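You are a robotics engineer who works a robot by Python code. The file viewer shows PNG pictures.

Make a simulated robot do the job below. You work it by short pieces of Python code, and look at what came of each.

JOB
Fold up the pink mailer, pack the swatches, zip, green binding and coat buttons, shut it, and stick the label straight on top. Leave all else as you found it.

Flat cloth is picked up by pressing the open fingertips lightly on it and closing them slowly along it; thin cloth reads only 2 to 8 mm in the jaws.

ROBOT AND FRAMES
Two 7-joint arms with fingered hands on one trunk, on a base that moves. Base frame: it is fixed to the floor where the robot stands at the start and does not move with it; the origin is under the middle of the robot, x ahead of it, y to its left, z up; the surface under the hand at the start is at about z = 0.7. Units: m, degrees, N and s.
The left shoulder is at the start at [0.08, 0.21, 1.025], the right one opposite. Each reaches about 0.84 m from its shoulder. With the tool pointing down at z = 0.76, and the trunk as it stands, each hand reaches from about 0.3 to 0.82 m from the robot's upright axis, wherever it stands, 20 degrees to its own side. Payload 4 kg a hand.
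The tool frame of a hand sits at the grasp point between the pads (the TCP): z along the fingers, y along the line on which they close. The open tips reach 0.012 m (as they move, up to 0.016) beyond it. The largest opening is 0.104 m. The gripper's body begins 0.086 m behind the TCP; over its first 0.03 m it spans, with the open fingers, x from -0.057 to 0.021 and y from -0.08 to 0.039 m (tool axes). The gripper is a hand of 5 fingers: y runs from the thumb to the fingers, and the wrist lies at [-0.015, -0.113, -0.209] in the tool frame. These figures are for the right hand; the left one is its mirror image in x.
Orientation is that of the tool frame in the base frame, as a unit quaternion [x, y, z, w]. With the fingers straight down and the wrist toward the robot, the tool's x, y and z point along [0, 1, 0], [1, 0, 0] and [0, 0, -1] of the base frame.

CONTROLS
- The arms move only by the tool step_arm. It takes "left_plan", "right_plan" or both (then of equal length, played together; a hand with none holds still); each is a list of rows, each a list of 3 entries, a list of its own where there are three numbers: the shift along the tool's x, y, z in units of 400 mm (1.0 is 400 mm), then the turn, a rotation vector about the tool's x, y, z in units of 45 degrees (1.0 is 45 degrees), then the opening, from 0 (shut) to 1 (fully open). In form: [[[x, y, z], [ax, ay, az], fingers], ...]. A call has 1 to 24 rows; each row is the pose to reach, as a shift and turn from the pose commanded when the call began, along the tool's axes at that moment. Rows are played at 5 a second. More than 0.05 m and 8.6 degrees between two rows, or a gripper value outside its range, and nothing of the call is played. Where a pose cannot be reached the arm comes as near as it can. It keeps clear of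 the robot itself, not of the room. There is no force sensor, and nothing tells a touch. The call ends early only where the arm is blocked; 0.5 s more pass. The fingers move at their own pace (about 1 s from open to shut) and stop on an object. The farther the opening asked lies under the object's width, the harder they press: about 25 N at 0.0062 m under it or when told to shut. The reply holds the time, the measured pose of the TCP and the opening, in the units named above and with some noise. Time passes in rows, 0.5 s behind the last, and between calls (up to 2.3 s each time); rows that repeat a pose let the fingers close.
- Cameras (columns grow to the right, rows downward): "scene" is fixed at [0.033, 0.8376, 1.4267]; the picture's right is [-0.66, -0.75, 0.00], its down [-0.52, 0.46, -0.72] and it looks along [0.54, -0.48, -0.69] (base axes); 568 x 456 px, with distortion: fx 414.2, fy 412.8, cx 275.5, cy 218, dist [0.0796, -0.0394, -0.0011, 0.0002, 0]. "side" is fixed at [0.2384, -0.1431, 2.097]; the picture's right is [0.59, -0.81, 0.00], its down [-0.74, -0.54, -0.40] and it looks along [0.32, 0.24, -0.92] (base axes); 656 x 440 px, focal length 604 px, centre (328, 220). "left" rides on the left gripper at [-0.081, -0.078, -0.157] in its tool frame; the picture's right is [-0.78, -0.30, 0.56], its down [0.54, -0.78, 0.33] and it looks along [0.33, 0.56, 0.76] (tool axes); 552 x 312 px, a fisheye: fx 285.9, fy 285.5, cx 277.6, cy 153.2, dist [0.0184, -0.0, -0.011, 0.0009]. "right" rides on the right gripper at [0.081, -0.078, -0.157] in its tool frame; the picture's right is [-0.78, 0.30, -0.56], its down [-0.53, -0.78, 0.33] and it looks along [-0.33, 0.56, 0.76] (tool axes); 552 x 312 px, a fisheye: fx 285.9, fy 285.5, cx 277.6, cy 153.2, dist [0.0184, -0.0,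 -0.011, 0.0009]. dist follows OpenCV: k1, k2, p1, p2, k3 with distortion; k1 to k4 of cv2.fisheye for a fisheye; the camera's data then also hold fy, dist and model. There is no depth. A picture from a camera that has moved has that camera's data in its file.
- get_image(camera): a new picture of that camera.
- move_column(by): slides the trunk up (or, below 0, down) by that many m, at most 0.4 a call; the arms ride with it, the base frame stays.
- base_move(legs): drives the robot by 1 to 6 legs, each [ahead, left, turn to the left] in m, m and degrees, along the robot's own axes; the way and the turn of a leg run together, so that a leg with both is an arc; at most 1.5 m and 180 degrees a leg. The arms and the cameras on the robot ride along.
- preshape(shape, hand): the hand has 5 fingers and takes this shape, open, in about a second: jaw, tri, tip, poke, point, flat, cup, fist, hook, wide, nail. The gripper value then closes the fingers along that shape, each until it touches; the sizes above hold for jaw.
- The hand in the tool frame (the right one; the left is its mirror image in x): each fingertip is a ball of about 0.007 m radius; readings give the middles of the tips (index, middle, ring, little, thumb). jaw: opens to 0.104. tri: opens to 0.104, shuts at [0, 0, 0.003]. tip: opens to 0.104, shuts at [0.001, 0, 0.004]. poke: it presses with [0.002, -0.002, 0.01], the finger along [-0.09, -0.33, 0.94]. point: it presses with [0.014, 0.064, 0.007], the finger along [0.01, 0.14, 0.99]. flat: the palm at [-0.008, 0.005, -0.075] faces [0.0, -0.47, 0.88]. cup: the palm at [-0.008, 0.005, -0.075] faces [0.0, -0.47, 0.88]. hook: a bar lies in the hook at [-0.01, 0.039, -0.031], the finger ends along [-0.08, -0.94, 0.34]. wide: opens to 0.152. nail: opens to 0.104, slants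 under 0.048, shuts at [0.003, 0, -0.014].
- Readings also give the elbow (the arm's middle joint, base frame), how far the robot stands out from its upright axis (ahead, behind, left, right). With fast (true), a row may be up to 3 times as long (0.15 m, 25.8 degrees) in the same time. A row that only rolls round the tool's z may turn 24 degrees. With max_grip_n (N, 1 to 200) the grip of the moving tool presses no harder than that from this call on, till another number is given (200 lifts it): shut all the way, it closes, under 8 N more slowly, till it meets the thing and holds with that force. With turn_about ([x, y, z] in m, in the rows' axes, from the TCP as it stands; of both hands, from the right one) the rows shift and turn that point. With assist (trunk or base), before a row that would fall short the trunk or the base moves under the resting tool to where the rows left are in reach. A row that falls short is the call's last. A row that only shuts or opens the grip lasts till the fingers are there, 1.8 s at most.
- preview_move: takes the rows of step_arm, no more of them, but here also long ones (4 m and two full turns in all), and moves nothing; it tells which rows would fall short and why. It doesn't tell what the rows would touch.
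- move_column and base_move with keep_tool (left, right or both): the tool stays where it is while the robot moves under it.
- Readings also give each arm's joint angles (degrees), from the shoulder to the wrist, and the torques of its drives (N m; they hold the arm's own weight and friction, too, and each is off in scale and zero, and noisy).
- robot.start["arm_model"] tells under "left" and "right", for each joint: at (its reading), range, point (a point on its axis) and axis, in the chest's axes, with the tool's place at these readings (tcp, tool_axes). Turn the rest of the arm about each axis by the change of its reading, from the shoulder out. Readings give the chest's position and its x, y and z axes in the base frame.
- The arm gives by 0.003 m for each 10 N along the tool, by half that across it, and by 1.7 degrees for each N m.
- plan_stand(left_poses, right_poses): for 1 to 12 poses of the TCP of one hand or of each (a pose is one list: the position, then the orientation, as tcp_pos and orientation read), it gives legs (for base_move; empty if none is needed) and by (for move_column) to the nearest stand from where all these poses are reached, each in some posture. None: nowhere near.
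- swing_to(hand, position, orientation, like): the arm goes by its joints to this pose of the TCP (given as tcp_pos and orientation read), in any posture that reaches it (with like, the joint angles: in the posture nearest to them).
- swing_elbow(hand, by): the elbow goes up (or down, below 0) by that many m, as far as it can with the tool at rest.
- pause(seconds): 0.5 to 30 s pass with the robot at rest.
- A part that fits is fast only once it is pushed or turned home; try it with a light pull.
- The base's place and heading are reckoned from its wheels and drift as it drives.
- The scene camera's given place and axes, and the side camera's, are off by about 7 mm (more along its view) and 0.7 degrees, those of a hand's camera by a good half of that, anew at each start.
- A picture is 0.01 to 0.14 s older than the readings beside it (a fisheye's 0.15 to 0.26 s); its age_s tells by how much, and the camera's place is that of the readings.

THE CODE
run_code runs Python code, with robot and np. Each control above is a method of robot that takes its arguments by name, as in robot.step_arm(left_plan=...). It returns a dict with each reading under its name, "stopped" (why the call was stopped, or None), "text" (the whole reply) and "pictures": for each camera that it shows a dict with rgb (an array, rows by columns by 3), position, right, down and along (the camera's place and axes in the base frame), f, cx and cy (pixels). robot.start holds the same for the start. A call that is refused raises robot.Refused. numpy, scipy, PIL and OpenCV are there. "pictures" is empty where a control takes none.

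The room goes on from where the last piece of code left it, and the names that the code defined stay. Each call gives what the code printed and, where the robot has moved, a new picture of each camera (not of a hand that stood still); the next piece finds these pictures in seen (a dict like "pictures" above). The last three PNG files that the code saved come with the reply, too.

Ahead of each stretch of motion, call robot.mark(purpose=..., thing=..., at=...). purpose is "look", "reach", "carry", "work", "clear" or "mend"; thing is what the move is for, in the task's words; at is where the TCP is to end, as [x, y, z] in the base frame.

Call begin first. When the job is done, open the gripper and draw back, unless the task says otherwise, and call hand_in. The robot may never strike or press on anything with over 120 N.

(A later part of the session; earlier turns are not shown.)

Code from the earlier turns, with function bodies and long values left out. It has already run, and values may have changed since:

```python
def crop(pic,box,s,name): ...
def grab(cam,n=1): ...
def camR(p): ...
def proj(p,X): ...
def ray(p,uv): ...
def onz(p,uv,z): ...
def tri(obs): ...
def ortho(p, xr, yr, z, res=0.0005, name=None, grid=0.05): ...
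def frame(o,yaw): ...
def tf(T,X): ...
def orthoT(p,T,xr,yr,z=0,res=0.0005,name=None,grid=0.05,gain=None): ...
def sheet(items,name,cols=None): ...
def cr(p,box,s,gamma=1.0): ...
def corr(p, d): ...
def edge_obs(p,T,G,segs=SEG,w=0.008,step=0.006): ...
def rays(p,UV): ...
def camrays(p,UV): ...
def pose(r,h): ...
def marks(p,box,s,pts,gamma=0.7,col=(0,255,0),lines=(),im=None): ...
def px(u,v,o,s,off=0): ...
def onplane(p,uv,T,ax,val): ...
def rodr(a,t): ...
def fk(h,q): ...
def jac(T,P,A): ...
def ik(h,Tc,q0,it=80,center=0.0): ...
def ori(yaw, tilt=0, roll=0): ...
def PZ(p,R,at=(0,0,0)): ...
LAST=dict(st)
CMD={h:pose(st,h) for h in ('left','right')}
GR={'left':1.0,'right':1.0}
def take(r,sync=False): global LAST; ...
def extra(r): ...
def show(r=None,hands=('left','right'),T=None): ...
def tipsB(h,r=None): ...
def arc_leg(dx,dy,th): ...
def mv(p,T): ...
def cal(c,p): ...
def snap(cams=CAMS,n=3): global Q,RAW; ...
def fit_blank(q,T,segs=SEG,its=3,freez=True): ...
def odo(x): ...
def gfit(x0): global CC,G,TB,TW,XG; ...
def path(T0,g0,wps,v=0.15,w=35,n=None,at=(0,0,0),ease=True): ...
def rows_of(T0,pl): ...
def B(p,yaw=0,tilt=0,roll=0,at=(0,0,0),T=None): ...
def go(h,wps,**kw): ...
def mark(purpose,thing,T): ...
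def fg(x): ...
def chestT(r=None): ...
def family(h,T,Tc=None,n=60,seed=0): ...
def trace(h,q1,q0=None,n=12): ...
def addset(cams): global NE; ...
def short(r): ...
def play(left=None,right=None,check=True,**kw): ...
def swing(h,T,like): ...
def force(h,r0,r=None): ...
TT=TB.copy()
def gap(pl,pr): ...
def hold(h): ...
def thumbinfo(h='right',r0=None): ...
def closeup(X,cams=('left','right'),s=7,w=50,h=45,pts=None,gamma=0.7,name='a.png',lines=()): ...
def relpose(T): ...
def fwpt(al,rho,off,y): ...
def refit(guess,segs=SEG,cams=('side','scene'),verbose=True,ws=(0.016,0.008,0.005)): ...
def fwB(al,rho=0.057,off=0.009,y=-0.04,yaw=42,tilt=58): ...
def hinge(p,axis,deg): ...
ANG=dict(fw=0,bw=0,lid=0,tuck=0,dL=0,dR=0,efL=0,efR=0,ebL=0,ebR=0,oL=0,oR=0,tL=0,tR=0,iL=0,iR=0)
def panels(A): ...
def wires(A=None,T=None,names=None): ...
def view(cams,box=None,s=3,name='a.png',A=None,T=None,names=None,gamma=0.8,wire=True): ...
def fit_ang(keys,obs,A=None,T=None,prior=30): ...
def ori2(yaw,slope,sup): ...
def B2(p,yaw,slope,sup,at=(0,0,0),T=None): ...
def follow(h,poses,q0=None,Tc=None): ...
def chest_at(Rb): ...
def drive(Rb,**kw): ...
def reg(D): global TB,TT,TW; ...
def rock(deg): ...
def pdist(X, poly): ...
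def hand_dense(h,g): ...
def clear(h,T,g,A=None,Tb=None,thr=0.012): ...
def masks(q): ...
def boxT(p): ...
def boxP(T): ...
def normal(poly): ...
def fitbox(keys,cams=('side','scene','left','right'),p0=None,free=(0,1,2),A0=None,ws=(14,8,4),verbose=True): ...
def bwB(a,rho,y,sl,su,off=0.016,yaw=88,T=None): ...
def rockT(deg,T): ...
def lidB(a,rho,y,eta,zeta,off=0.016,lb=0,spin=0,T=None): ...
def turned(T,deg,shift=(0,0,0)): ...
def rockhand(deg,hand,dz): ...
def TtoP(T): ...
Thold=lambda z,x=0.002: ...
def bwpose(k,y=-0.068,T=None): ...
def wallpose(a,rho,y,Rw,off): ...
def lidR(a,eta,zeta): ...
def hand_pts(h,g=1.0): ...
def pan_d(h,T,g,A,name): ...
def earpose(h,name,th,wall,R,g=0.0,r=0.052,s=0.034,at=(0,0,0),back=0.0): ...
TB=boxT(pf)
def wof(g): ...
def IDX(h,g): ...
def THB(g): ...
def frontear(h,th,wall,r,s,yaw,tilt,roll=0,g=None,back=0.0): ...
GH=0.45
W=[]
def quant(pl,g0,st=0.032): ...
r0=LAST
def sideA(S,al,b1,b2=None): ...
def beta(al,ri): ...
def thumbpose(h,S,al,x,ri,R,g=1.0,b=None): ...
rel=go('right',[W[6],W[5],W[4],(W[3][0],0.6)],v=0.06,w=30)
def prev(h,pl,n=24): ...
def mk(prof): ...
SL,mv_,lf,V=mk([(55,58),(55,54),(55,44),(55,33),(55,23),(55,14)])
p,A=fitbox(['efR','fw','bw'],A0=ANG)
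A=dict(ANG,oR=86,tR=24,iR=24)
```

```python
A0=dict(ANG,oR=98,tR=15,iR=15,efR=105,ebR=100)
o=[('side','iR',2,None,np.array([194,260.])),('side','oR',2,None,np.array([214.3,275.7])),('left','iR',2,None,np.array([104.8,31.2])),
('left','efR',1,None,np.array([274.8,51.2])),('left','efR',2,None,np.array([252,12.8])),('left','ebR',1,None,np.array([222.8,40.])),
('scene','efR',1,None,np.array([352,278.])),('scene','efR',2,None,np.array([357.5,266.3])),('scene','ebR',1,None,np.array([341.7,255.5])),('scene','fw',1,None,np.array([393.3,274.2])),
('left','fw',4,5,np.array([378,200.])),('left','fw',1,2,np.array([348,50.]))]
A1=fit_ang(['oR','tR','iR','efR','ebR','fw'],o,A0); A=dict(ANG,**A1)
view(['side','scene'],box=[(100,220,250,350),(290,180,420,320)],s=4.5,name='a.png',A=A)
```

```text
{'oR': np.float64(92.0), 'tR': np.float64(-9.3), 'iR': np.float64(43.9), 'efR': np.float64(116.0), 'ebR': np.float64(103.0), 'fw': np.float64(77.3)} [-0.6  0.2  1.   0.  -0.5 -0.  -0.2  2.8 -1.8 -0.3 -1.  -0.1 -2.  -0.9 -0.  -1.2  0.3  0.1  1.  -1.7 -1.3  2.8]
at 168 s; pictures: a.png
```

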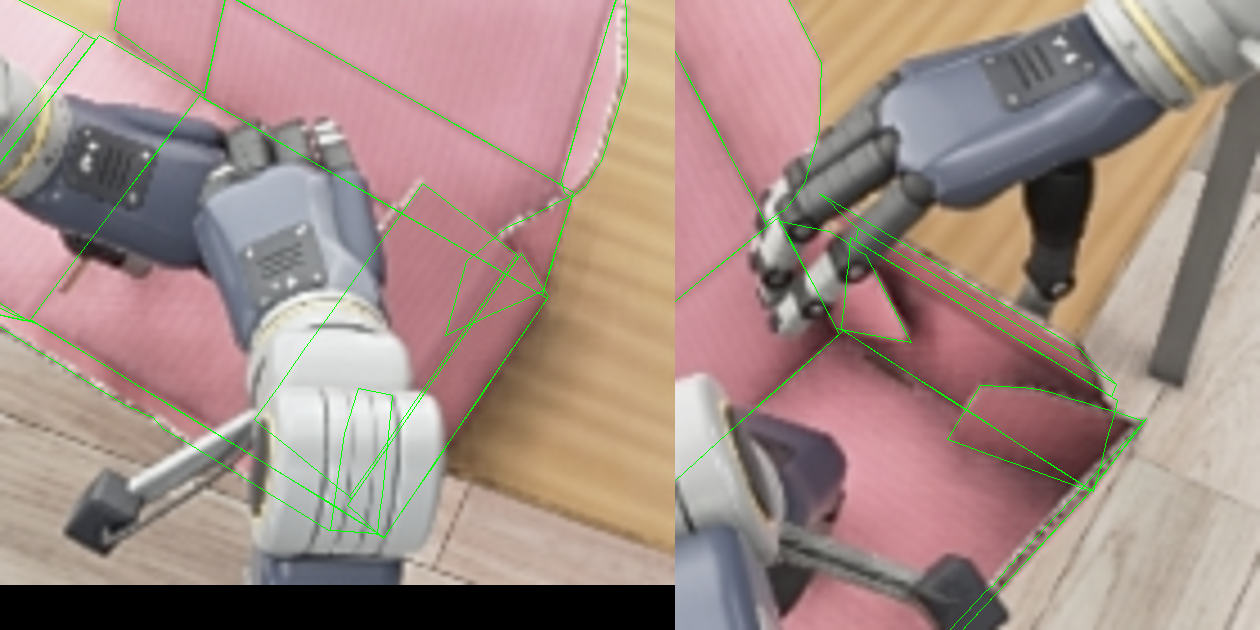

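```python
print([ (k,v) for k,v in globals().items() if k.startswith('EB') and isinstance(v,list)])
ANG.update(fw=78,efR=82,ebR=84,oR=43,tR=0,iR=0)
# predicted frame after the turn
def turnTB(deg,c=(0.0,-0.09,0)):
    C=frame(list(c),0); return TB@C@frame([0,0,0],deg)@np.linalg.inv(C)
TBn=turnTB(10.5); print(boxP(TBn), tf(np.linalg.inv(TT)@TBn,[[-0.0688,0.264,0],[0.0688,0.264,0],[-0.0688,-0.264,0]]).round(3))
for th,wall,yaw,tilt,roll,r,s in [(-7,50,-70,35,0,.055,.04),(-7,50,-80,40,-10,.055,.04),(-7,50,-60,30,0,.055,.04),(25,56,-70,35,0,.055,.04),(60,57,-70,32,0,.055,.035),(90,50,-65,28,0,.055,.03),(120,43,-60,25,0,.055,.03),(152,38,-55,22,0,.055,.03)]:
    T,A,nm=earpose('left','ebL',th,wall,ori(yaw,tilt,roll),0,r,s,at=IDX('left',0)); Tb=np.linalg.inv(TB)@T
    print(th,wall,nm,'idx',tf(Tb,IDX('left',0)).round(3),clear('left',T,0,A,thr=0.015))
```

```text
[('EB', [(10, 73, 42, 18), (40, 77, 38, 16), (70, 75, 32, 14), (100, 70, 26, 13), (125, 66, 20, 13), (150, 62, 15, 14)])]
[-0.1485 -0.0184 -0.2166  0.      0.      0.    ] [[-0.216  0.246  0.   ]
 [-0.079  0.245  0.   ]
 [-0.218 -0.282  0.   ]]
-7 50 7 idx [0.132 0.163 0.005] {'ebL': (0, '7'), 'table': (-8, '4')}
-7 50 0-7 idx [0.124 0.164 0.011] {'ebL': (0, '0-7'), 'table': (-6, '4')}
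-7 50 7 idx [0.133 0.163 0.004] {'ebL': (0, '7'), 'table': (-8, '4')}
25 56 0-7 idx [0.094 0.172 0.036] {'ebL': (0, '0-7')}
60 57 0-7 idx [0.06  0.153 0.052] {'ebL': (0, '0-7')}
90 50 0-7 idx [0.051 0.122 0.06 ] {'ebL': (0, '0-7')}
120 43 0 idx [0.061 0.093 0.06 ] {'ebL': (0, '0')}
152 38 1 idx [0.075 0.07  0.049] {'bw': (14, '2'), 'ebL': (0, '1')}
at 168 s; pictures: none, as the robot has not moved
```

```python
def touch(h,name,A,R,g,p,dirn,at,back=0.0,far=0.04):
    dirn=np.array(dirn,float); dirn/=np.linalg.norm(dirn); off=far
    for i in range(60):
        T=TB@PZ(np.array(p)-dirn*off,R,at); d,nm=pan_d(h,T,g,A,name)
        if d<0.0003: break
        off-=max(d*0.8,0.0003)
    return TB@PZ(np.array(p)-dirn*(off+back),R,at),nm
TB0=TB.copy(); iL=IDX('left',0)
for yaw,tilt,roll in [(-85,35,0),(-85,40,8),(-85,40,-8),(-75,35,0)]:
    T,nm=touch('left','ebL',ANG,ori(yaw,tilt,roll),0,(0.10,0.166,0.028),(-1,0,0),iL); Tb=np.linalg.inv(TB)@T
    T2=TB@PZ(tf(Tb,iL)+[0.006,0,0],Tb[:3,:3],iL)
    print(yaw,tilt,roll,nm,tf(Tb,iL).round(3),clear('left',T,0,thr=0.02),clear('left',T2,0,thr=0.02)); follow('left',[T])
```

```text
-85 35 0 0-7 [0.128 0.166 0.028] {'dL': (2, '8'), 'ebL': (0, '0-7'), 'table': (13, '4')} {'dL': (3, '8'), 'ebL': (6, '0-7'), 'table': (13, '4')}
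[  -3.   79.  -55.    2.  120. -113. -141.] 0.3452 elbow [ 0.37  0.21 -0.07]
-85 40 8 0-7 [0.13  0.166 0.028] {'dL': (6, '8'), 'ebL': (0, '0-7'), 'table': (13, '4')} {'dL': (5, '8'), 'ebL': (6, '0-7'), 'table': (13, '4')}
[  -1.   78.  -53.    2.  123. -115. -150.] 0.3467 elbow [ 0.37  0.22 -0.07]
-85 40 -8 0-7 [0.126 0.166 0.028] {'dL': (9, '8'), 'ebL': (0, '0-7'), 'table': (11, '4')} {'dL': (10, '8'), 'ebL': (6, '0-7'), 'table': (11, '4')}
[  -7.   79.  -55.    2.  123. -115. -141.] 0.4034 elbow [ 0.37  0.19 -0.06]
-75 35 0 0-7 [0.128 0.166 0.028] {'dL': (5, '8'), 'ebL': (0, '0-7'), 'table': (13, '4')} {'dL': (6, '8'), 'ebL': (6, '0-7'), 'table': (13, '4')}
[   8.   72.  -51.    2.  123.  -95. -122.] 0.1515 elbow [ 0.35  0.26 -0.1 ]
at 168 s; pictures: none, as the robot has not moved
```

```python
tL=THB(0)
for yaw,tilt,roll,y,z in [(-45,18,0,0.172,0.03),(-45,8,0,0.172,0.03),(-50,10,0,0.172,0.03),(-40,5,0,0.172,0.03),(-45,10,0,0.176,0.035)]:
    T,nm=touch('left','ebL',ANG,ori(yaw,tilt,roll),0,(0.10,y,z),(-1,0,0),tL,far=0.06); Tb=np.linalg.inv(TB)@T
    T2=TB@PZ(tf(Tb,tL)+[0.006,0,0],Tb[:3,:3],tL)
    print(yaw,tilt,roll,nm,tf(Tb,tL).round(3),clear('left',T,0,thr=0.02),clear('left',T2,0,thr=0.02)); follow('left',[T])
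```

```text
-45 18 0 4-5 [0.135 0.172 0.03 ] {'dL': (-9, '8-10'), 'ebL': (0, '4-5')} {'dL': (-10, '7-10'), 'ebL': (5, '4-5')}
[ 35.  56. -65.  54.  92. -49. -57.] 0.0002 elbow [ 0.27  0.36 -0.17]
-45 8 0 4-5 [0.132 0.172 0.03 ] {'dL': (-12, '7-10'), 'ebL': (0, '4-5')} {'dL': (-13, '8-10'), 'ebL': (4, '4-5')}
[ 31.  61. -68.  53.  85. -53. -46.] 0.0001 elbow [ 0.29  0.36 -0.15]
-50 10 0 4-5 [0.131 0.172 0.03 ] {'dL': (-9, '7-10'), 'ebL': (0, '4-5')} {'dL': (-11, '7-10'), 'ebL': (4, '4-5')}
[ 31.  61. -66.  50.  91. -56. -56.] 0.0000 elbow [ 0.29  0.36 -0.15]
-40 5 0 4-5 [0.132 0.172 0.03 ] {'dL': (-13, '8-10'), 'ebL': (0, '4-5')} {'dL': (-13, '7-10'), 'ebL': (4, '4-5')}
[ 31.  62. -70.  55.  79. -53. -36.] 0.0001 elbow [ 0.29  0.36 -0.15]
-45 10 0 4-5 [0.13  0.176 0.035] {'dL': (-10, '8-10'), 'ebL': (0, '4-5')} {'dL': (-11, '7-10'), 'ebL': (5, '4-5')}
[ 33.  60. -67.  55.  86. -53. -48.] 0.0001 elbow [ 0.28  0.36 -0.15]
at 168 s; pictures: none, as the robot has not moved
```

```python
def earpinch(wall,roll,s=0.041,r=0.047,yaw=90,tilt=0,dz=0.0,T=None):
    a=np.radians(wall); p=(0.0742+s*np.cos(a)-r*np.sin(a),-0.1128,0.001+s*np.sin(a)+r*np.cos(a)+dz)
    return B(p,yaw,tilt,roll,at=(0,0,0.003),T=T)
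for r0_ in (0,-8,-15):
  for wall in (50,70,90):
    T=earpinch(wall,r0_-(wall-50)); A=dict(ANG,bw=wall,ebR=90)
    print(r0_,wall,clear('right',T,0.35 if wall==50 else 0.03,A,thr=0.015),gap([(CMD['left'],GH)],[(T,0.03)]))
  follow('right',[earpinch(w,r0_-(w-50)) for w in (50,70,90)])
```

```text
0 50 {} (np.float64(0.099), 0, 9, 8)
0 70 {'dR': (7, '3'), 'ebR': (0, '4')} (np.float64(0.083), 0, 8, 8)
0 90 {'dR': (7, '3'), 'efR': (14, '5-6'), 'ebR': (0, '4')} (np.float64(0.072), 0, 8, 8)
[   4.   44.    1.   68.   38. -106.  -74.] 0.0000 elbow [ 0.27 -0.22 -0.23]
[  4.  27.  -0.  92.  36. -95. -82.] 0.0001 elbow [ 0.2  -0.22 -0.28]
[  3.   8.  -1. 106.  35. -75. -96.] 0.0000 elbow [ 0.1  -0.21 -0.3 ]
-8 50 {} (np.float64(0.097), 0, 8, 8)
-8 70 {'dR': (10, '3'), 'ebR': (0, '1')} (np.float64(0.081), 0, 8, 8)
-8 90 {'dR': (10, '3'), 'efR': (9, '10-12'), 'ebR': (0, '4')} (np.float64(0.071), 0, 8, 8)
[   3.   39.    1.   76.   37. -103.  -77.] 0.0000 elbow [ 0.25 -0.22 -0.24]
[  3.  22.   0.  98.  35. -89. -87.] 0.0001 elbow [ 0.17 -0.22 -0.29]
[   2.    2.   -0.  108.   37.  -65. -103.] 0.0001 elbow [ 0.07 -0.21 -0.3 ]
-15 50 {} (np.float64(0.095), 0, 8, 8)
-15 70 {'dR': (13, '3'), 'ebR': (0, '1')} (np.float64(0.08), 0, 8, 8)
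-15 90 {'dR': (14, '3'), 'efR': (2, '10-12'), 'ebR': (0, '2'), 'oR': (14, '5')} (np.float64(0.071), 0, 8, 8)
[  3.  35.   1.  83.  36. -99. -80.] 0.0000 elbow [ 0.23 -0.22 -0.26]
[  2.  17.   0. 102.  35. -83. -91.] 0.0001 elbow [ 0.15 -0.21 -0.29]
[   2.   -3.   -0.  109.   40.  -57. -111.] 0.0001 elbow [ 0.05 -0.21 -0.3 ]
at 168 s; pictures: none, as the robot has not moved
```

```python
Tp=earpinch(50.3,0)
wp=[(B((-0.034,-0.14,0.124),60,14,at=THB(1)),1.0),(B((-0.028,-0.185,0.123),66,14,at=THB(1)),1.0),(B((-0.015,-0.218,0.128),73,12,at=THB(1)),0.95)]
p1=go('right',wp,v=0.08,w=30,at=THB(1))
Tq=B((0.045,-0.125,0.128),86,4,0); Tq2=B((0.062,-0.116,0.098),90,0,0)
p2=path(p1[-1][0],0.95,[(Tq,0.5),(Tq2,0.36),(Tp,0.36)],v=0.10,w=30)
for T,g in p2: print(tf(np.linalg.inv(TB),T[:3,3]).round(3),round(g,2),clear('right',T,g,thr=0.012))
print(prev('right',p1+p2))
mark('clear','right side wall of the pink mailer',p1[-1][0]); play(right=quant(p1,1.0))
mark('reach','right rear ear of the pink mailer',Tp); play(right=quant(p2,GR['right'])); show()
snap(); p,A=fitbox(['efR','fw','bw','oR','ebR'],A0=ANG)
view(['side','scene'],s=2.6,name='a.png'); view(['left'],box=[(0,0,552,312)],s=2,name='b.png'); view(['right'],box=[(0,0,552,312)],s=2,name='c.png')
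```

```text
[ 0.013 -0.151  0.141] 0.85 {}
[ 0.025 -0.141  0.139] 0.74 {}
[ 0.037 -0.131  0.133] 0.61 {}
[ 0.048 -0.123  0.126] 0.48 {}
[ 0.058 -0.118  0.11 ] 0.41 {}
[ 0.063 -0.115  0.094] 0.36 {}
[ 0.064 -0.114  0.079] 0.36 {'ebR': (12, '4')}
[ 0.064 -0.113  0.066] 0.36 {}
every row is in reach
t 174.5 stopped None ["right joints allow a turn about the tool's z of: [250.0, -100.0]"]
  left tcp [-0.0102  0.05    0.0146] err mm [ 1.8 -2.   8.1] deg 1.6 w 0.0477 q [ 35  57 -82  82  76 -63 -38] tau [ 0.   7.6 -0.5  0.7 -1.4 -1.  -0.2]
  right tcp [ 0.0648 -0.1124  0.0651] err mm [ 0.6  0.4 -0.5] deg 0.3 w 0.0367 q [  13   45  -14   68   48 -102  -70] tau [-0.  12.8  1.9  4.9  0.7  0.2  0. ]
pose [ -0.133   -0.0192 -10.8531   0.       0.       0.    ] {'efR': (75.6, 16), 'fw': (78.7, 16), 'bw': (50.3, 0), 'oR': (51.1, 6), 'ebR': (47.9, 6)} n {'side': 117, 'scene': 156, 'left': 35, 'right': 66} med 0.69
at 174 s; pictures: scene, right, side, a.png, b.png, c.png
```

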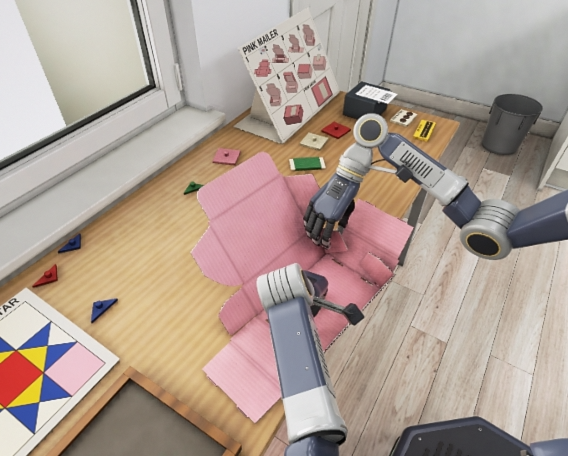

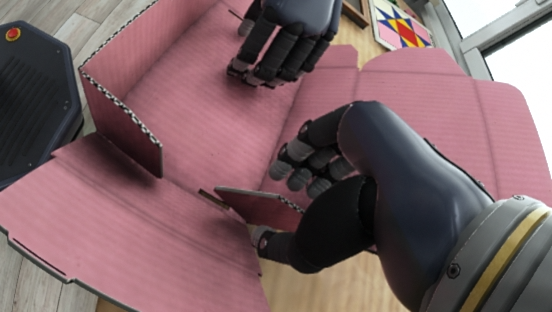

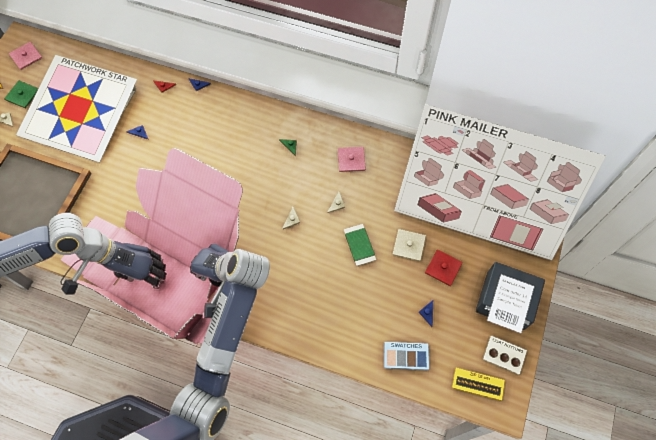

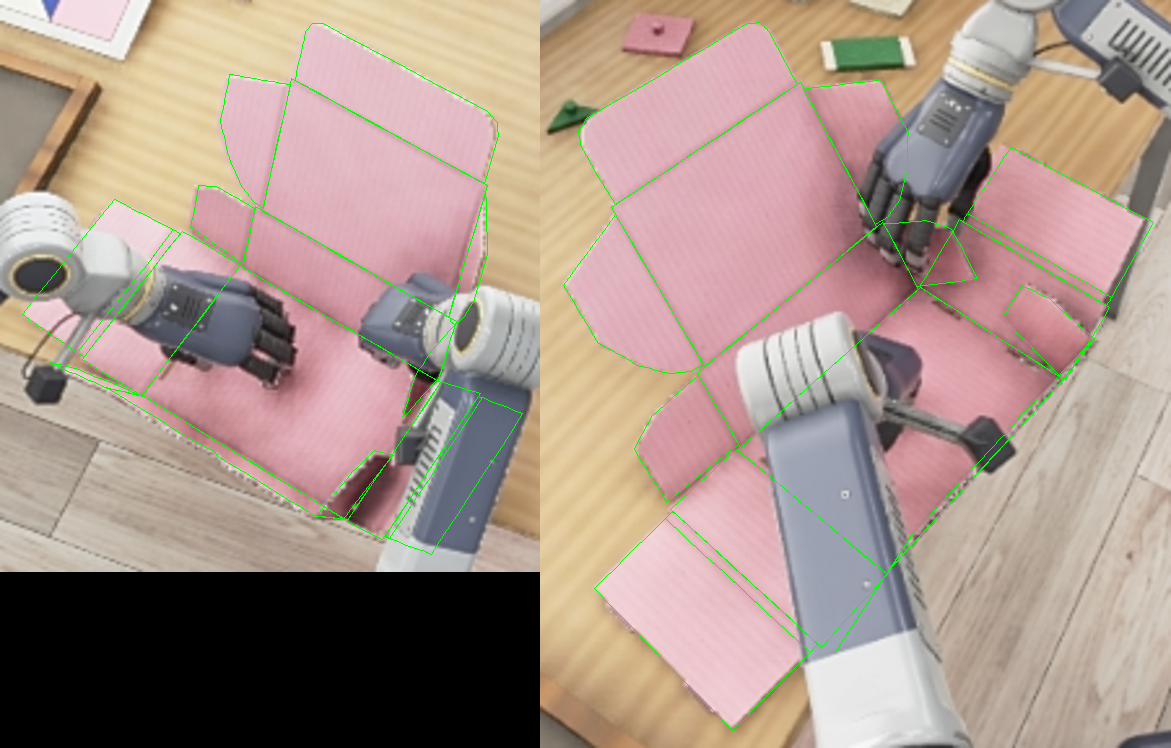

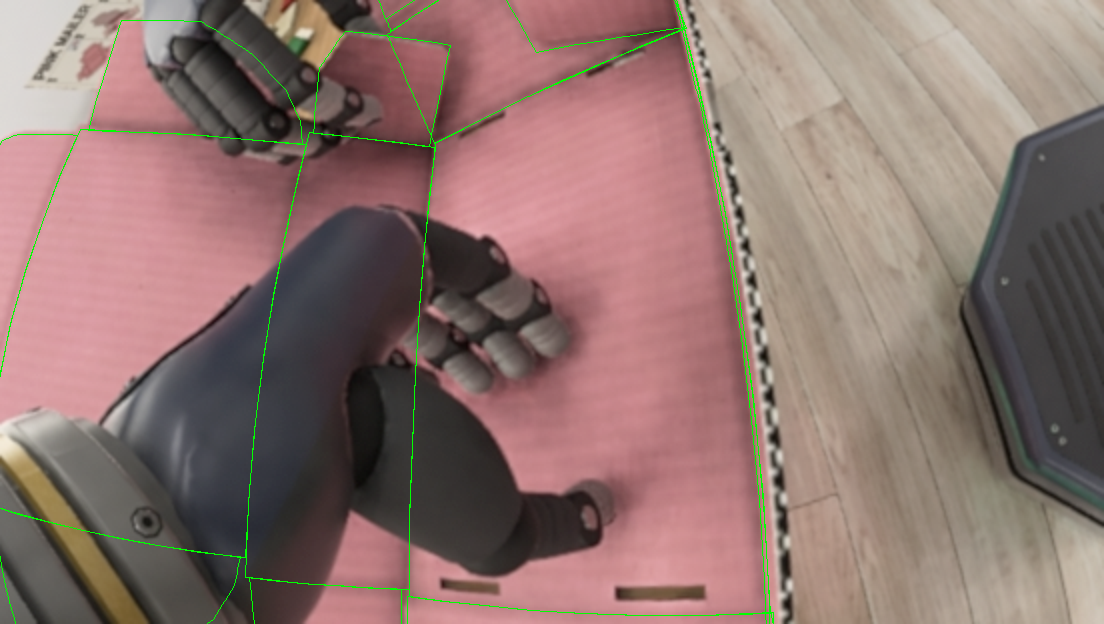

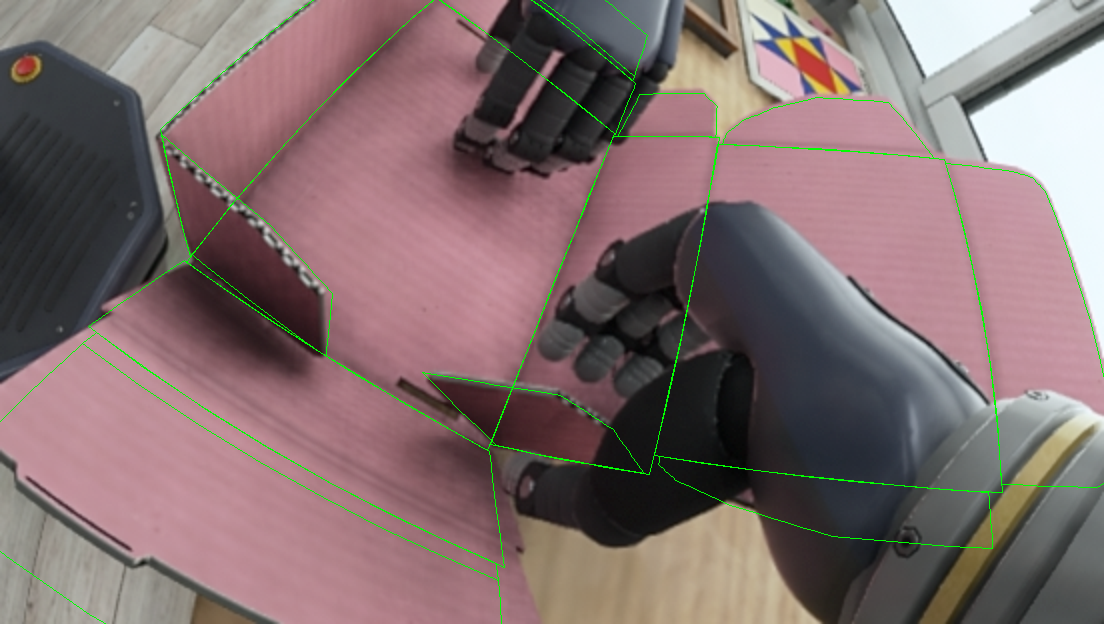

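```python
ANG.update(oR=49,fw=77,efR=81)
def wallarc(w0,w1,n,T=None): return [(earpinch(w,-(w-50.3)*0.88,T=T),0.0) for w in w0+(w1-w0)*(lambda u:u-0.16*np.sin(2*np.pi*u)/(2*np.pi)*1.2)(np.arange(1,n+1)/n)]
mark('work','back wall of the pink mailer',earpinch(87,-32))
r1=LAST
play(right=[(Tp,0.0)]+wallarc(50.3,87,10),max_grip_n=200); show(); print(force('right',r1),force('left',r0))
ANG.update(bw=87,ebR=90)
snap(); p,A=fitbox(['bw','lid','ebL'],A0=ANG)
view(['side','scene'],s=2.6,name='a.png'); view(['left'],box=[(0,0,552,312)],s=2,name='b.png'); view(['right'],box=[(0,0,552,312)],s=2,name='c.png')
```

```text
t 178.6 stopped None ["right joints allow a turn about the tool's z of: [360.0, -210.0]"]
  left tcp [-0.0113  0.0502  0.0149] err mm [ 0.7 -1.8  8.4] deg 1.5 w 0.0477 q [ 35  57 -82  82  77 -63 -38] tau [ 0.3  8.3 -0.3 -0.  -1.6 -1.  -0.2]
  right tcp [ 0.0277 -0.112   0.0472] err mm [-0.1  0.8  0.2] deg 0.4 w 0.0 q [ 18  15 -18 102  38 -82 -87] tau [0.3 7.  1.3 5.4 0.5 0.3 0.2]
[ 0.5  1.4 -5.1] [  0.7   2.4 -18.2]
pose [ -0.1345  -0.0198 -11.2291   0.       0.       0.    ] {'bw': (85.3, 13), 'lid': (0.5, 20), 'ebL': (-5.1, 14)} n {'side': 164, 'scene': 153, 'left': 1, 'right': 63} med 0.61
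at 179 s; pictures: scene, right, side, a.png, b.png, c.png
```

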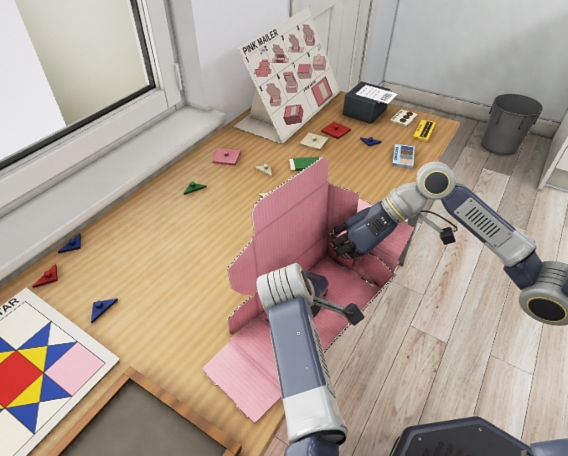

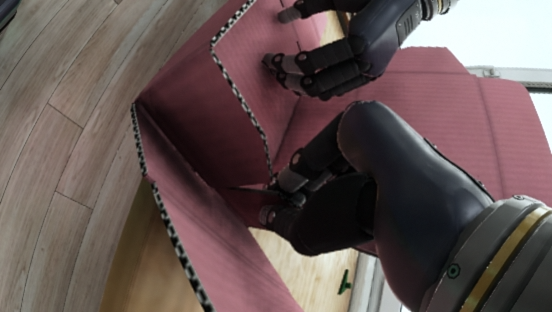

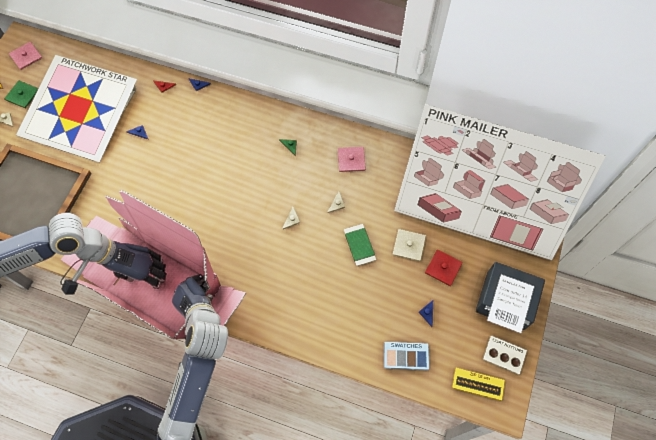

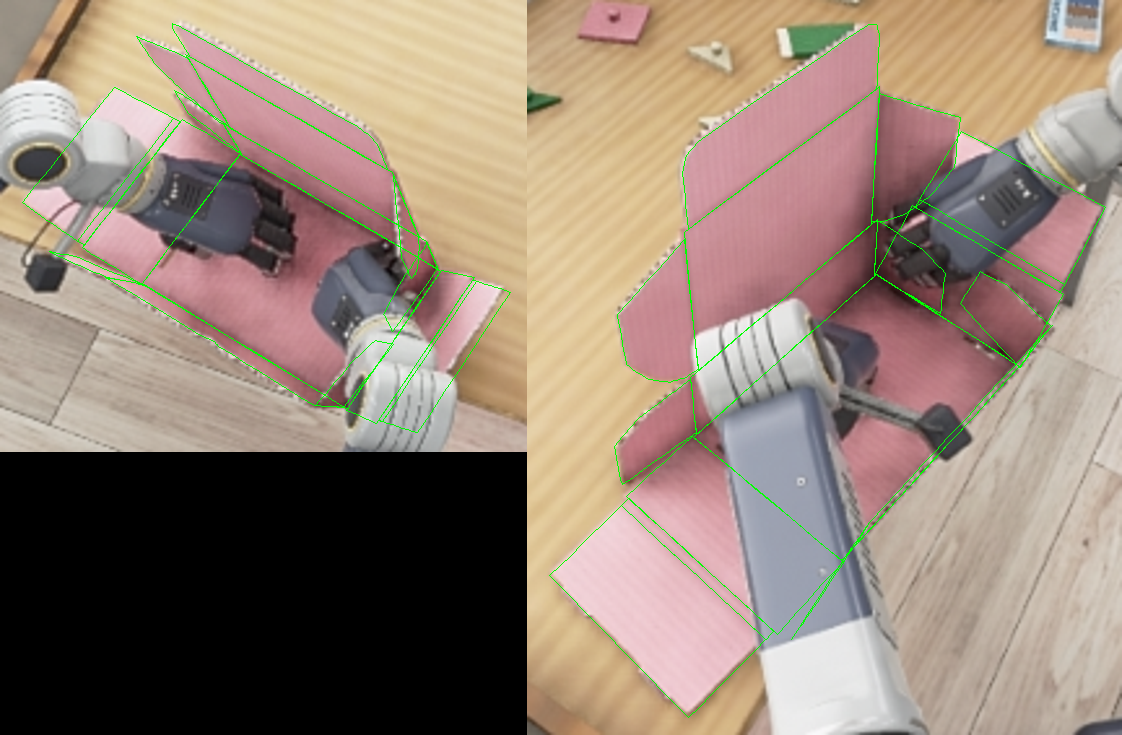

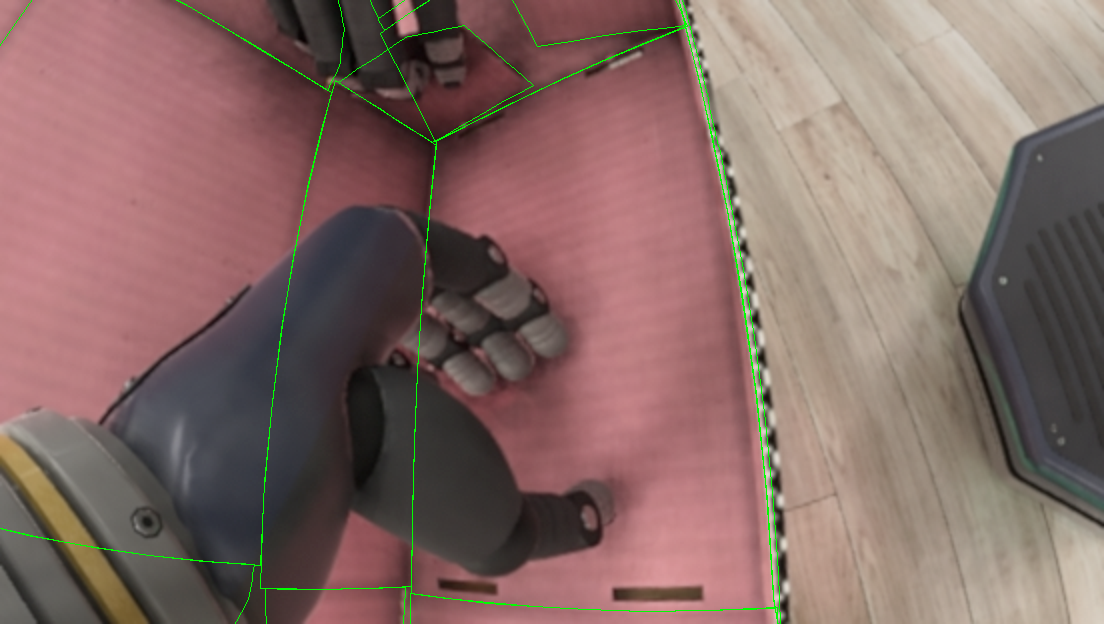

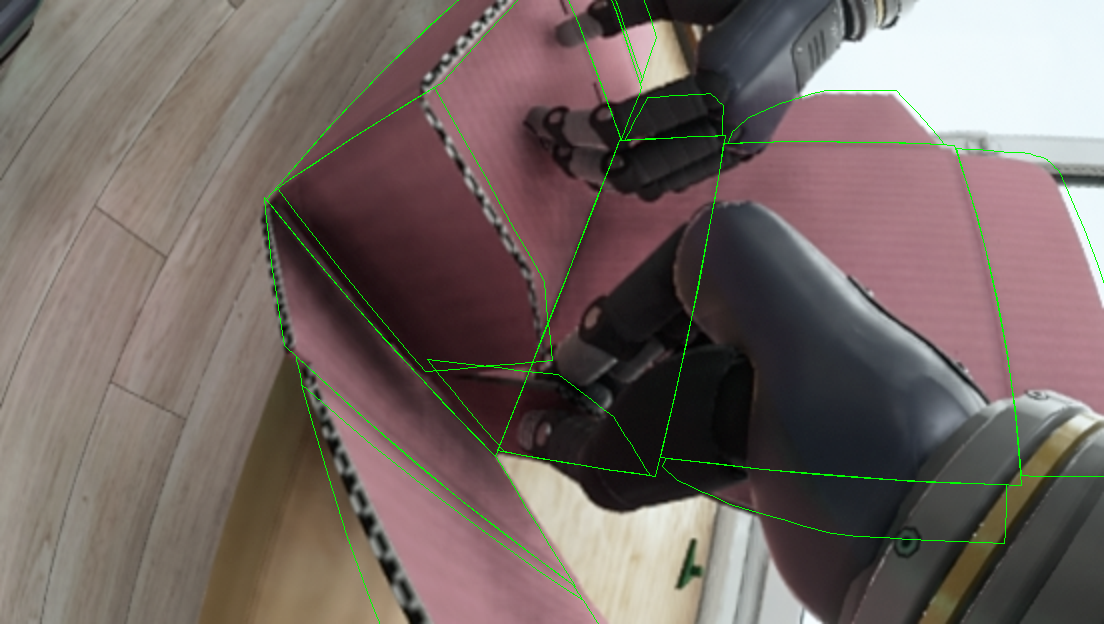

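```python
ANG.update(bw=86,fw=75.5,oR=52,ebL=-6)
for yaw,tilt,roll,y,z in [(-45,25,0,0.170,0.035),(-55,30,0,0.170,0.035),(-60,35,0,0.170,0.035),(-50,35,0,0.170,0.035),(-65,30,0,0.170,0.035)]:
    T,nm=touch('left','ebL',ANG,ori(yaw,tilt,roll),0,(0.078,y,z),(-1,0,0),tL,far=0.04); Tb=np.linalg.inv(TB)@T
    print(yaw,tilt,roll,nm,tf(Tb,tL).round(3),clear('left',T,0,thr=0.025)); follow('left',[T])
print(tf(np.linalg.inv(TB)@TT,[[-0.15,0.293,0],[0.09,0.293,0]]).round(3))
```

```text
-45 25 0 5 [0.116 0.17  0.035] {'dL': (9, '10-12'), 'ebL': (0, '5')}
[ 42.  50. -65.  62.  95. -47. -63.] 0.0000 elbow [ 0.23  0.37 -0.2 ]
-55 30 0 4-5 [0.107 0.17  0.035] {'dL': (7, '10'), 'ebL': (0, '4-5')}
[ 39.  50. -60.  53. 108. -58. -81.] 0.0000 elbow [ 0.24  0.36 -0.2 ]
-60 35 0 4-5 [0.106 0.17  0.035] {'dL': (12, '10'), 'ebL': (0, '4-5')}
[ 36.  51. -57.  45. 115. -65. -91.] 0.0000 elbow [ 0.25  0.36 -0.2 ]
-50 35 0 5 [0.111 0.17  0.035] {'dL': (10, '10'), 'ebL': (0, '5')}
[ 41.  46. -59.  56. 109. -54. -83.] 0.0000 elbow [ 0.22  0.36 -0.22]
-65 30 0 4-5 [0.104 0.17  0.035] {'dL': (8, '10'), 'ebL': (0, '4-5')}
[ 33.  55. -58.  41. 113. -70. -91.] 0.0000 elbow [ 0.27  0.36 -0.18]
[[-0.076  0.304  0.   ]
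 [ 0.16   0.349  0.   ]]
at 179 s; pictures: none, as the robot has not moved
```

```python
Pv=(0.028,-0.1128,0)
def turnB(deg): 
    C=frame(list(Pv),0); return TB@C@frame([0,0,0],deg)@np.linalg.inv(C)
Te,nm=touch('left','ebL',ANG,ori(-52,30),0,(0.078,0.170,0.035),(-1,0,0),tL,back=0.006); pe=tf(np.linalg.inv(TB)@Te,tL)
wp=[(B((-0.008,0.07,0.04),-69,2),0.4),(B((0.015,0.17,0.055),-65,15),0.15),(B((0.06,0.238,0.052),-58,26),0),(B((0.112,0.215,0.042),-53,30),0),(Te,0)]
pl=go('left',wp,v=0.14,w=35)
for T,g in pl: print(tf(np.linalg.inv(TB),T[:3,3]).round(3),round(g,2),clear('left',T,g,thr=0.012))
# the push: ear gives 22 deg, then the blank turns
T1,_,_=earpose('left','ebL',18,86,ori(-50,28),0,0.056,0.035,at=tL); print(tf(np.linalg.inv(TB)@T1,tL).round(3))
tw=[]; tr=[]
for u in np.linspace(0,1,9)[1:]:
    D=turnB(11.5*u)@np.linalg.inv(TB); tw.append((D@T1,0)); tr.append((D@CMD['right'],0))
p0_=path(Te,0,[(T1,0)],n=4,ease=False)
print(prev('left',pl+p0_+tw),prev('right',tr))
```

```text
[-0.01   0.059  0.026] 0.43 {'floor': (12, '1')}
[-0.008  0.069  0.04 ] 0.4 {}
[-0.005  0.083  0.045] 0.36 {}
[-0.001  0.104  0.049] 0.3 {}
[0.004 0.129 0.053] 0.25 {}
[0.011 0.155 0.055] 0.19 {'dL': (8, '9')}
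[0.019 0.181 0.055] 0.13 {}
[0.032 0.21  0.054] 0.08 {}
[0.048 0.233 0.053] 0.03 {}
[0.065 0.237 0.051] 0.0 {}
[0.089 0.229 0.047] 0.0 {}
[0.109 0.218 0.043] 0.0 {}
[0.116 0.206 0.041] 0.0 {}
[0.12  0.187 0.041] 0.0 {}
[0.12  0.165 0.041] 0.0 {'dL': (11, '10'), 'ebL': (4, '5')}
[0.078 0.172 0.036]
every row is in reach every row is in reach
at 179 s; pictures: scene, side
```

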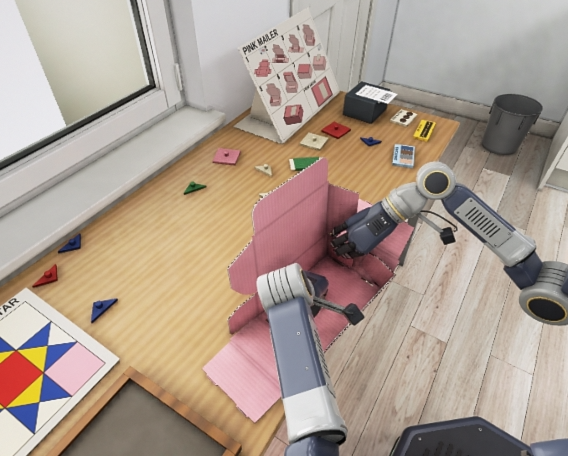

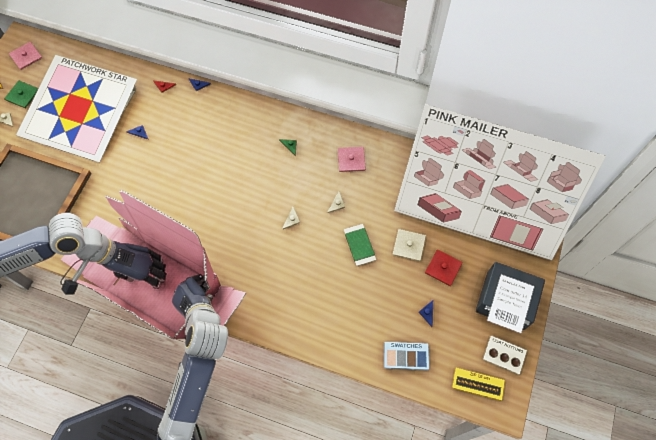

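```python
wp[1]=(B((0.005,0.17,0.055),-65,15),0.15); wp[2]=(B((0.055,0.24,0.052),-58,26),0)
pl=go('left',wp,v=0.14,w=35)
mark('reach','left rear ear of the pink mailer',Te); play(left=quant(pl,GR['left']))
mark('work','pink mailer, swung so that its left side wall overhangs',tw[-1][0])
play(left=p0_+tw,right=[(CMD['right'],0)]*4+tr); show()
snap(); TBp=turnB(11.5); p,A=fitbox(['bw','ebL','fw'],A0=dict(ANG,ebL=18),p0=boxP(TBp)); print(boxP(TBp))
view(['side','scene'],s=2.6,name='a.png',A=A,T=boxT(p)); view(['left'],box=[(0,0,552,312)],s=2,name='b.png',A=A,T=boxT(p))
```

```text
t 185.9 stopped None ["left joints allow a turn about the tool's z of: [160.0, -190.0]", "right joints allow a turn about the tool's z of: [360.0, -210.0]"]
  left tcp [0.0253 0.1742 0.0413] err mm [ 0.6  1.8 -0.3] deg 0.3 w 0.0002 q [ 70  35 -79  90  81 -46 -53] tau [-0.3  7.1  3.7  6.   0.7  0.8  0. ]
  right tcp [ 0.0278 -0.1122  0.0471] err mm [0.  0.7 0.1] deg 0.2 w 0.0 q [ 20  20 -17  98  46 -88 -98] tau [-0.   7.8  1.2  4.5  0.5  0.5  0.1]
pose [-0.1598 -0.0322  2.0007  0.      0.      0.    ] {'bw': (85.9, 15), 'ebL': (2.4, 25), 'fw': (72.6, 49)} n {'side': 151, 'scene': 129, 'left': 33, 'right': 90} med 0.52
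[-0.1551 -0.0236  0.7834  0.      0.      0.    ]
at 186 s; pictures: scene, right, left, side, a.png, b.png
```

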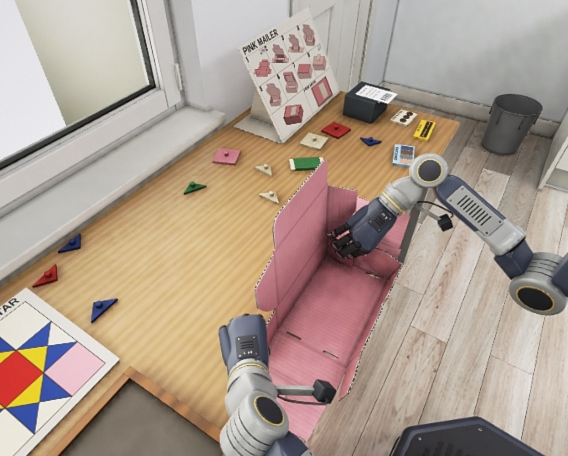

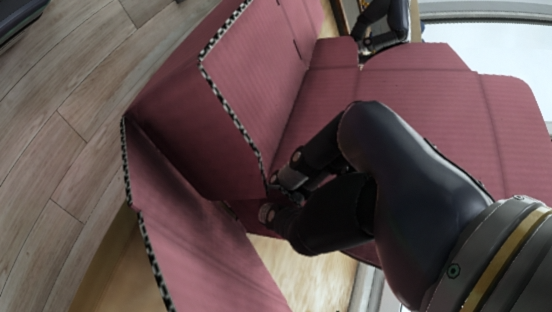

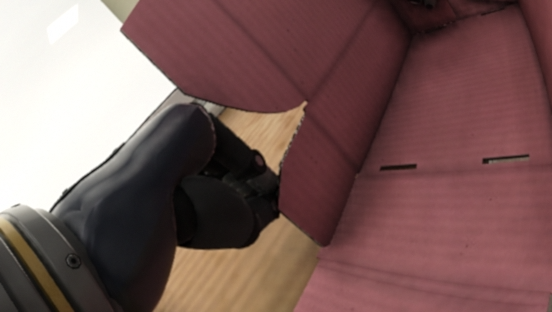

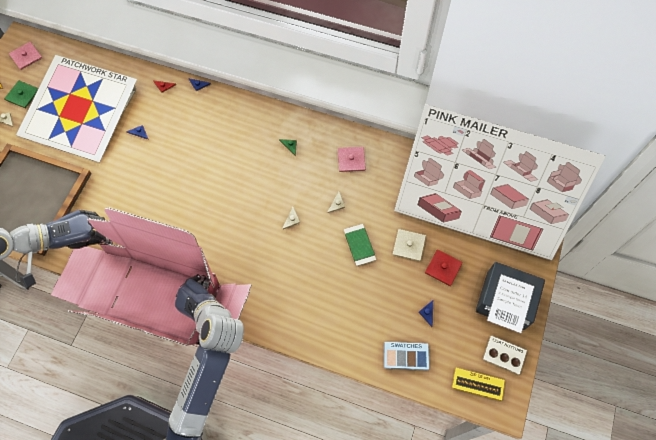

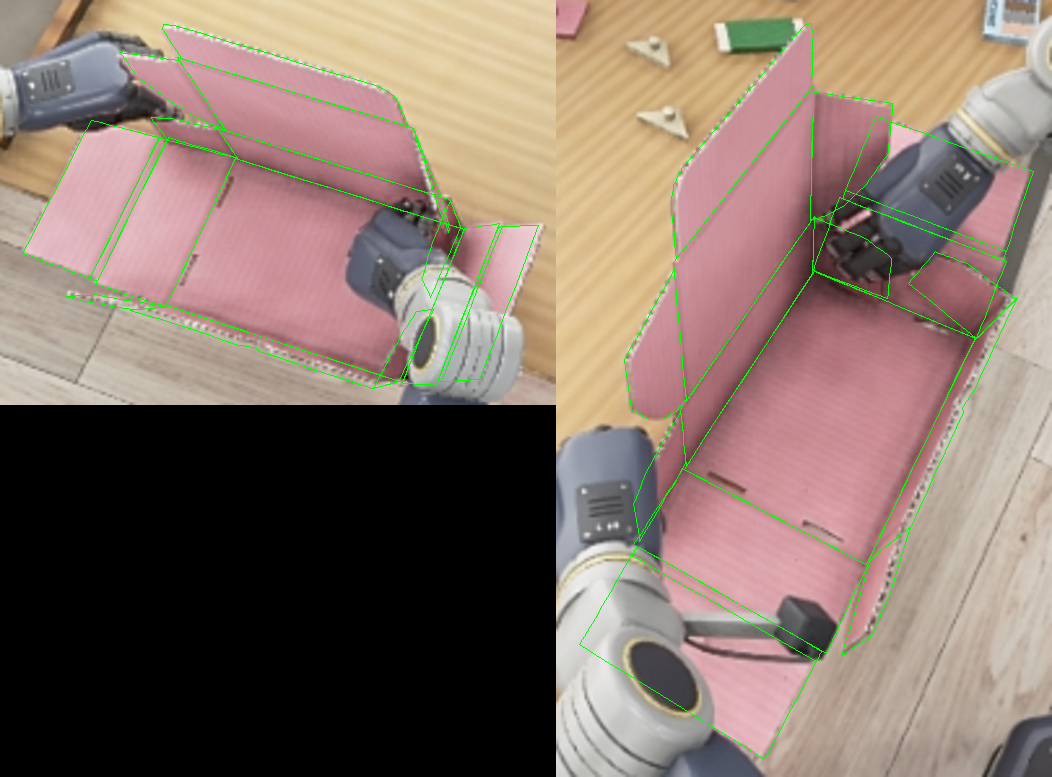

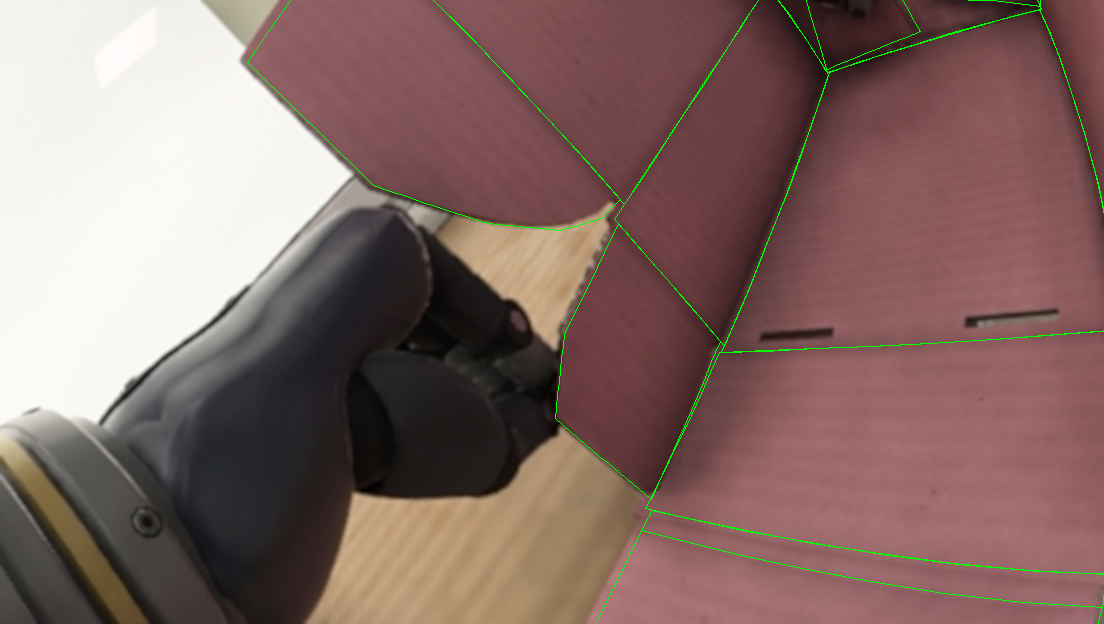

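```python
TB=boxT(p); ANG.update(bw=91.5,fw=74,ebL=2,ebR=98)
print(tf(np.linalg.inv(TB),CMD['right'][:3,3]), tf(np.linalg.inv(TB),CMD['left'][:3,3]))
for th in (25,55,85,110,132,152):
    best=[]
    for yaw in (-60,-50,-40,-30,-20):
        for tilt in (20,28,36):
            T,A,nm=earpose('left','ebL',th,91.5,ori(yaw,tilt),0,0.054,0.04,at=iL); c=clear('left',T,0,A,thr=0.03); c.pop('ebL',None)
            m=min([v[0] for v in c.values()]+[30]); best.append((m,yaw,tilt,nm))
    print(th,[b for b in best if b[0]>=6])
```

```text
[ 0.0304 -0.1049  0.0469] [0.0901 0.174  0.0416]
25 [(11, -60, 28, '0-7'), (16, -60, 36, '0-7'), (7, -50, 20, '0-7'), (13, -50, 28, '0-7'), (19, -50, 36, '0-7'), (8, -40, 20, '4-5'), (15, -40, 28, '4-5'), (21, -40, 36, '4-5'), (8, -30, 20, '4-5'), (16, -30, 28, '4-5'), (22, -30, 36, '4-5'), (15, -20, 28, '4-5'), (21, -20, 36, '4-5')]
55 [(9, -60, 28, '0-7'), (15, -60, 36, '0'), (6, -50, 20, '0-7'), (12, -50, 28, '0-7'), (18, -50, 36, '0-7'), (9, -40, 20, '0-7'), (14, -40, 28, '0-7'), (21, -40, 36, '0-7'), (12, -30, 20, '0-7'), (17, -30, 28, '0-7'), (21, -30, 36, '0-7'), (15, -20, 20, '0-7'), (20, -20, 28, '0-7'), (21, -20, 36, '0-7')]
85 [(6, -60, 36, '0'), (7, -50, 28, '0-7'), (14, -50, 36, '0'), (10, -40, 20, '0-7'), (15, -40, 28, '0-7'), (21, -40, 36, '0'), (17, -30, 20, '0-7'), (23, -30, 28, '0-7'), (21, -30, 36, '0'), (20, -20, 20, '0-7'), (23, -20, 28, '0-7'), (20, -20, 36, '0-7')]
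110 [(6, -50, 36, '0'), (8, -40, 28, '0-7'), (14, -40, 36, '0'), (10, -30, 20, '0-7'), (16, -30, 28, '0-7'), (21, -30, 36, '0'), (18, -20, 20, '0-7'), (23, -20, 28, '0-7'), (16, -20, 36, '0')]
132 [(6, -40, 36, '0'), (7, -30, 28, '0-7'), (14, -30, 36, '0'), (10, -20, 20, '0-7'), (16, -20, 28, '0-7'), (20, -20, 36, '0')]
152 [(9, -20, 36, '0')]
at 186 s; pictures: none, as the robot has not moved
```

```python
EBL=[]
for th,yaw,tilt,r in [(25,-46,29,.054),(55,-39,29,.054),(85,-32,30,.054),(110,-26,31,.055),(132,-20,33,.056),(152,-14,35,.056)]:
    T,A,nm=earpose('left','ebL',th,91.5,ori(yaw,tilt),0,r,0.038,at=iL); EBL.append((T,0)); print(th,tf(np.linalg.inv(TB)@T,iL).round(3),clear('left',T,0,A,thr=0.015),gap([(T,0)],[(CMD['right'],0)]))
follow('left',[e[0] for e in EBL])
pl=go('left',EBL,v=0.06,w=25,at=iL); print(len(pl),prev('left',pl))
Rb=np.linalg.inv(TB)@CMD['right']; TRlight=CMD['right'].copy()
def Rpress(dz):
    T=TRlight.copy(); T[:3,3]+=TB[:3,:3]@np.array([-0.0042,0,-0.005-dz]); return T
```

```text
25 [0.059 0.166 0.039] {'ebL': (0, '0-7')} (np.float64(0.217), 0, 7, 8)
55 [0.034 0.152 0.038] {'ebL': (0, '0-7')} (np.float64(0.2), 0, 7, 8)
85 [0.02  0.127 0.038] {'ebL': (0, '0-7')} (np.float64(0.175), 0, 7, 8)
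110 [0.019 0.102 0.038] {'ebL': (0, '0-7')} (np.float64(0.151), 0, 7, 8)
132 [0.026 0.082 0.038] {'ebL': (0, '0')} (np.float64(0.13), 0, 7, 8)
152 [0.039 0.067 0.038] {'dL': (15, '9'), 'ebL': (0, '0')} (np.float64(0.116), 0, 7, 8)
[ 85.  26. -88.  99.  71. -46. -49.] 0.0000 elbow [ 0.07  0.34 -0.27]
[ 106.   19. -109.  107.   54.  -43.  -40.] 0.0000 elbow [ 0.03  0.3  -0.28]
[ 107.   25. -125.  112.   27.  -30.   -7.] 0.0002 elbow [ 0.02  0.34 -0.27]
[ 107.   22. -133.  113.   -2.  -31.   19.] 0.0001 elbow [ 0.03  0.32 -0.27]
[ 107.   17. -139.  111.  -24.  -34.   38.] 0.0002 elbow [ 0.04  0.3  -0.28]
[ 107.   11. -142.  107.  -40.  -38.   49.] 0.0001 elbow [ 0.05  0.27 -0.29]
16 every row is in reach
at 186 s; pictures: scene, side
```

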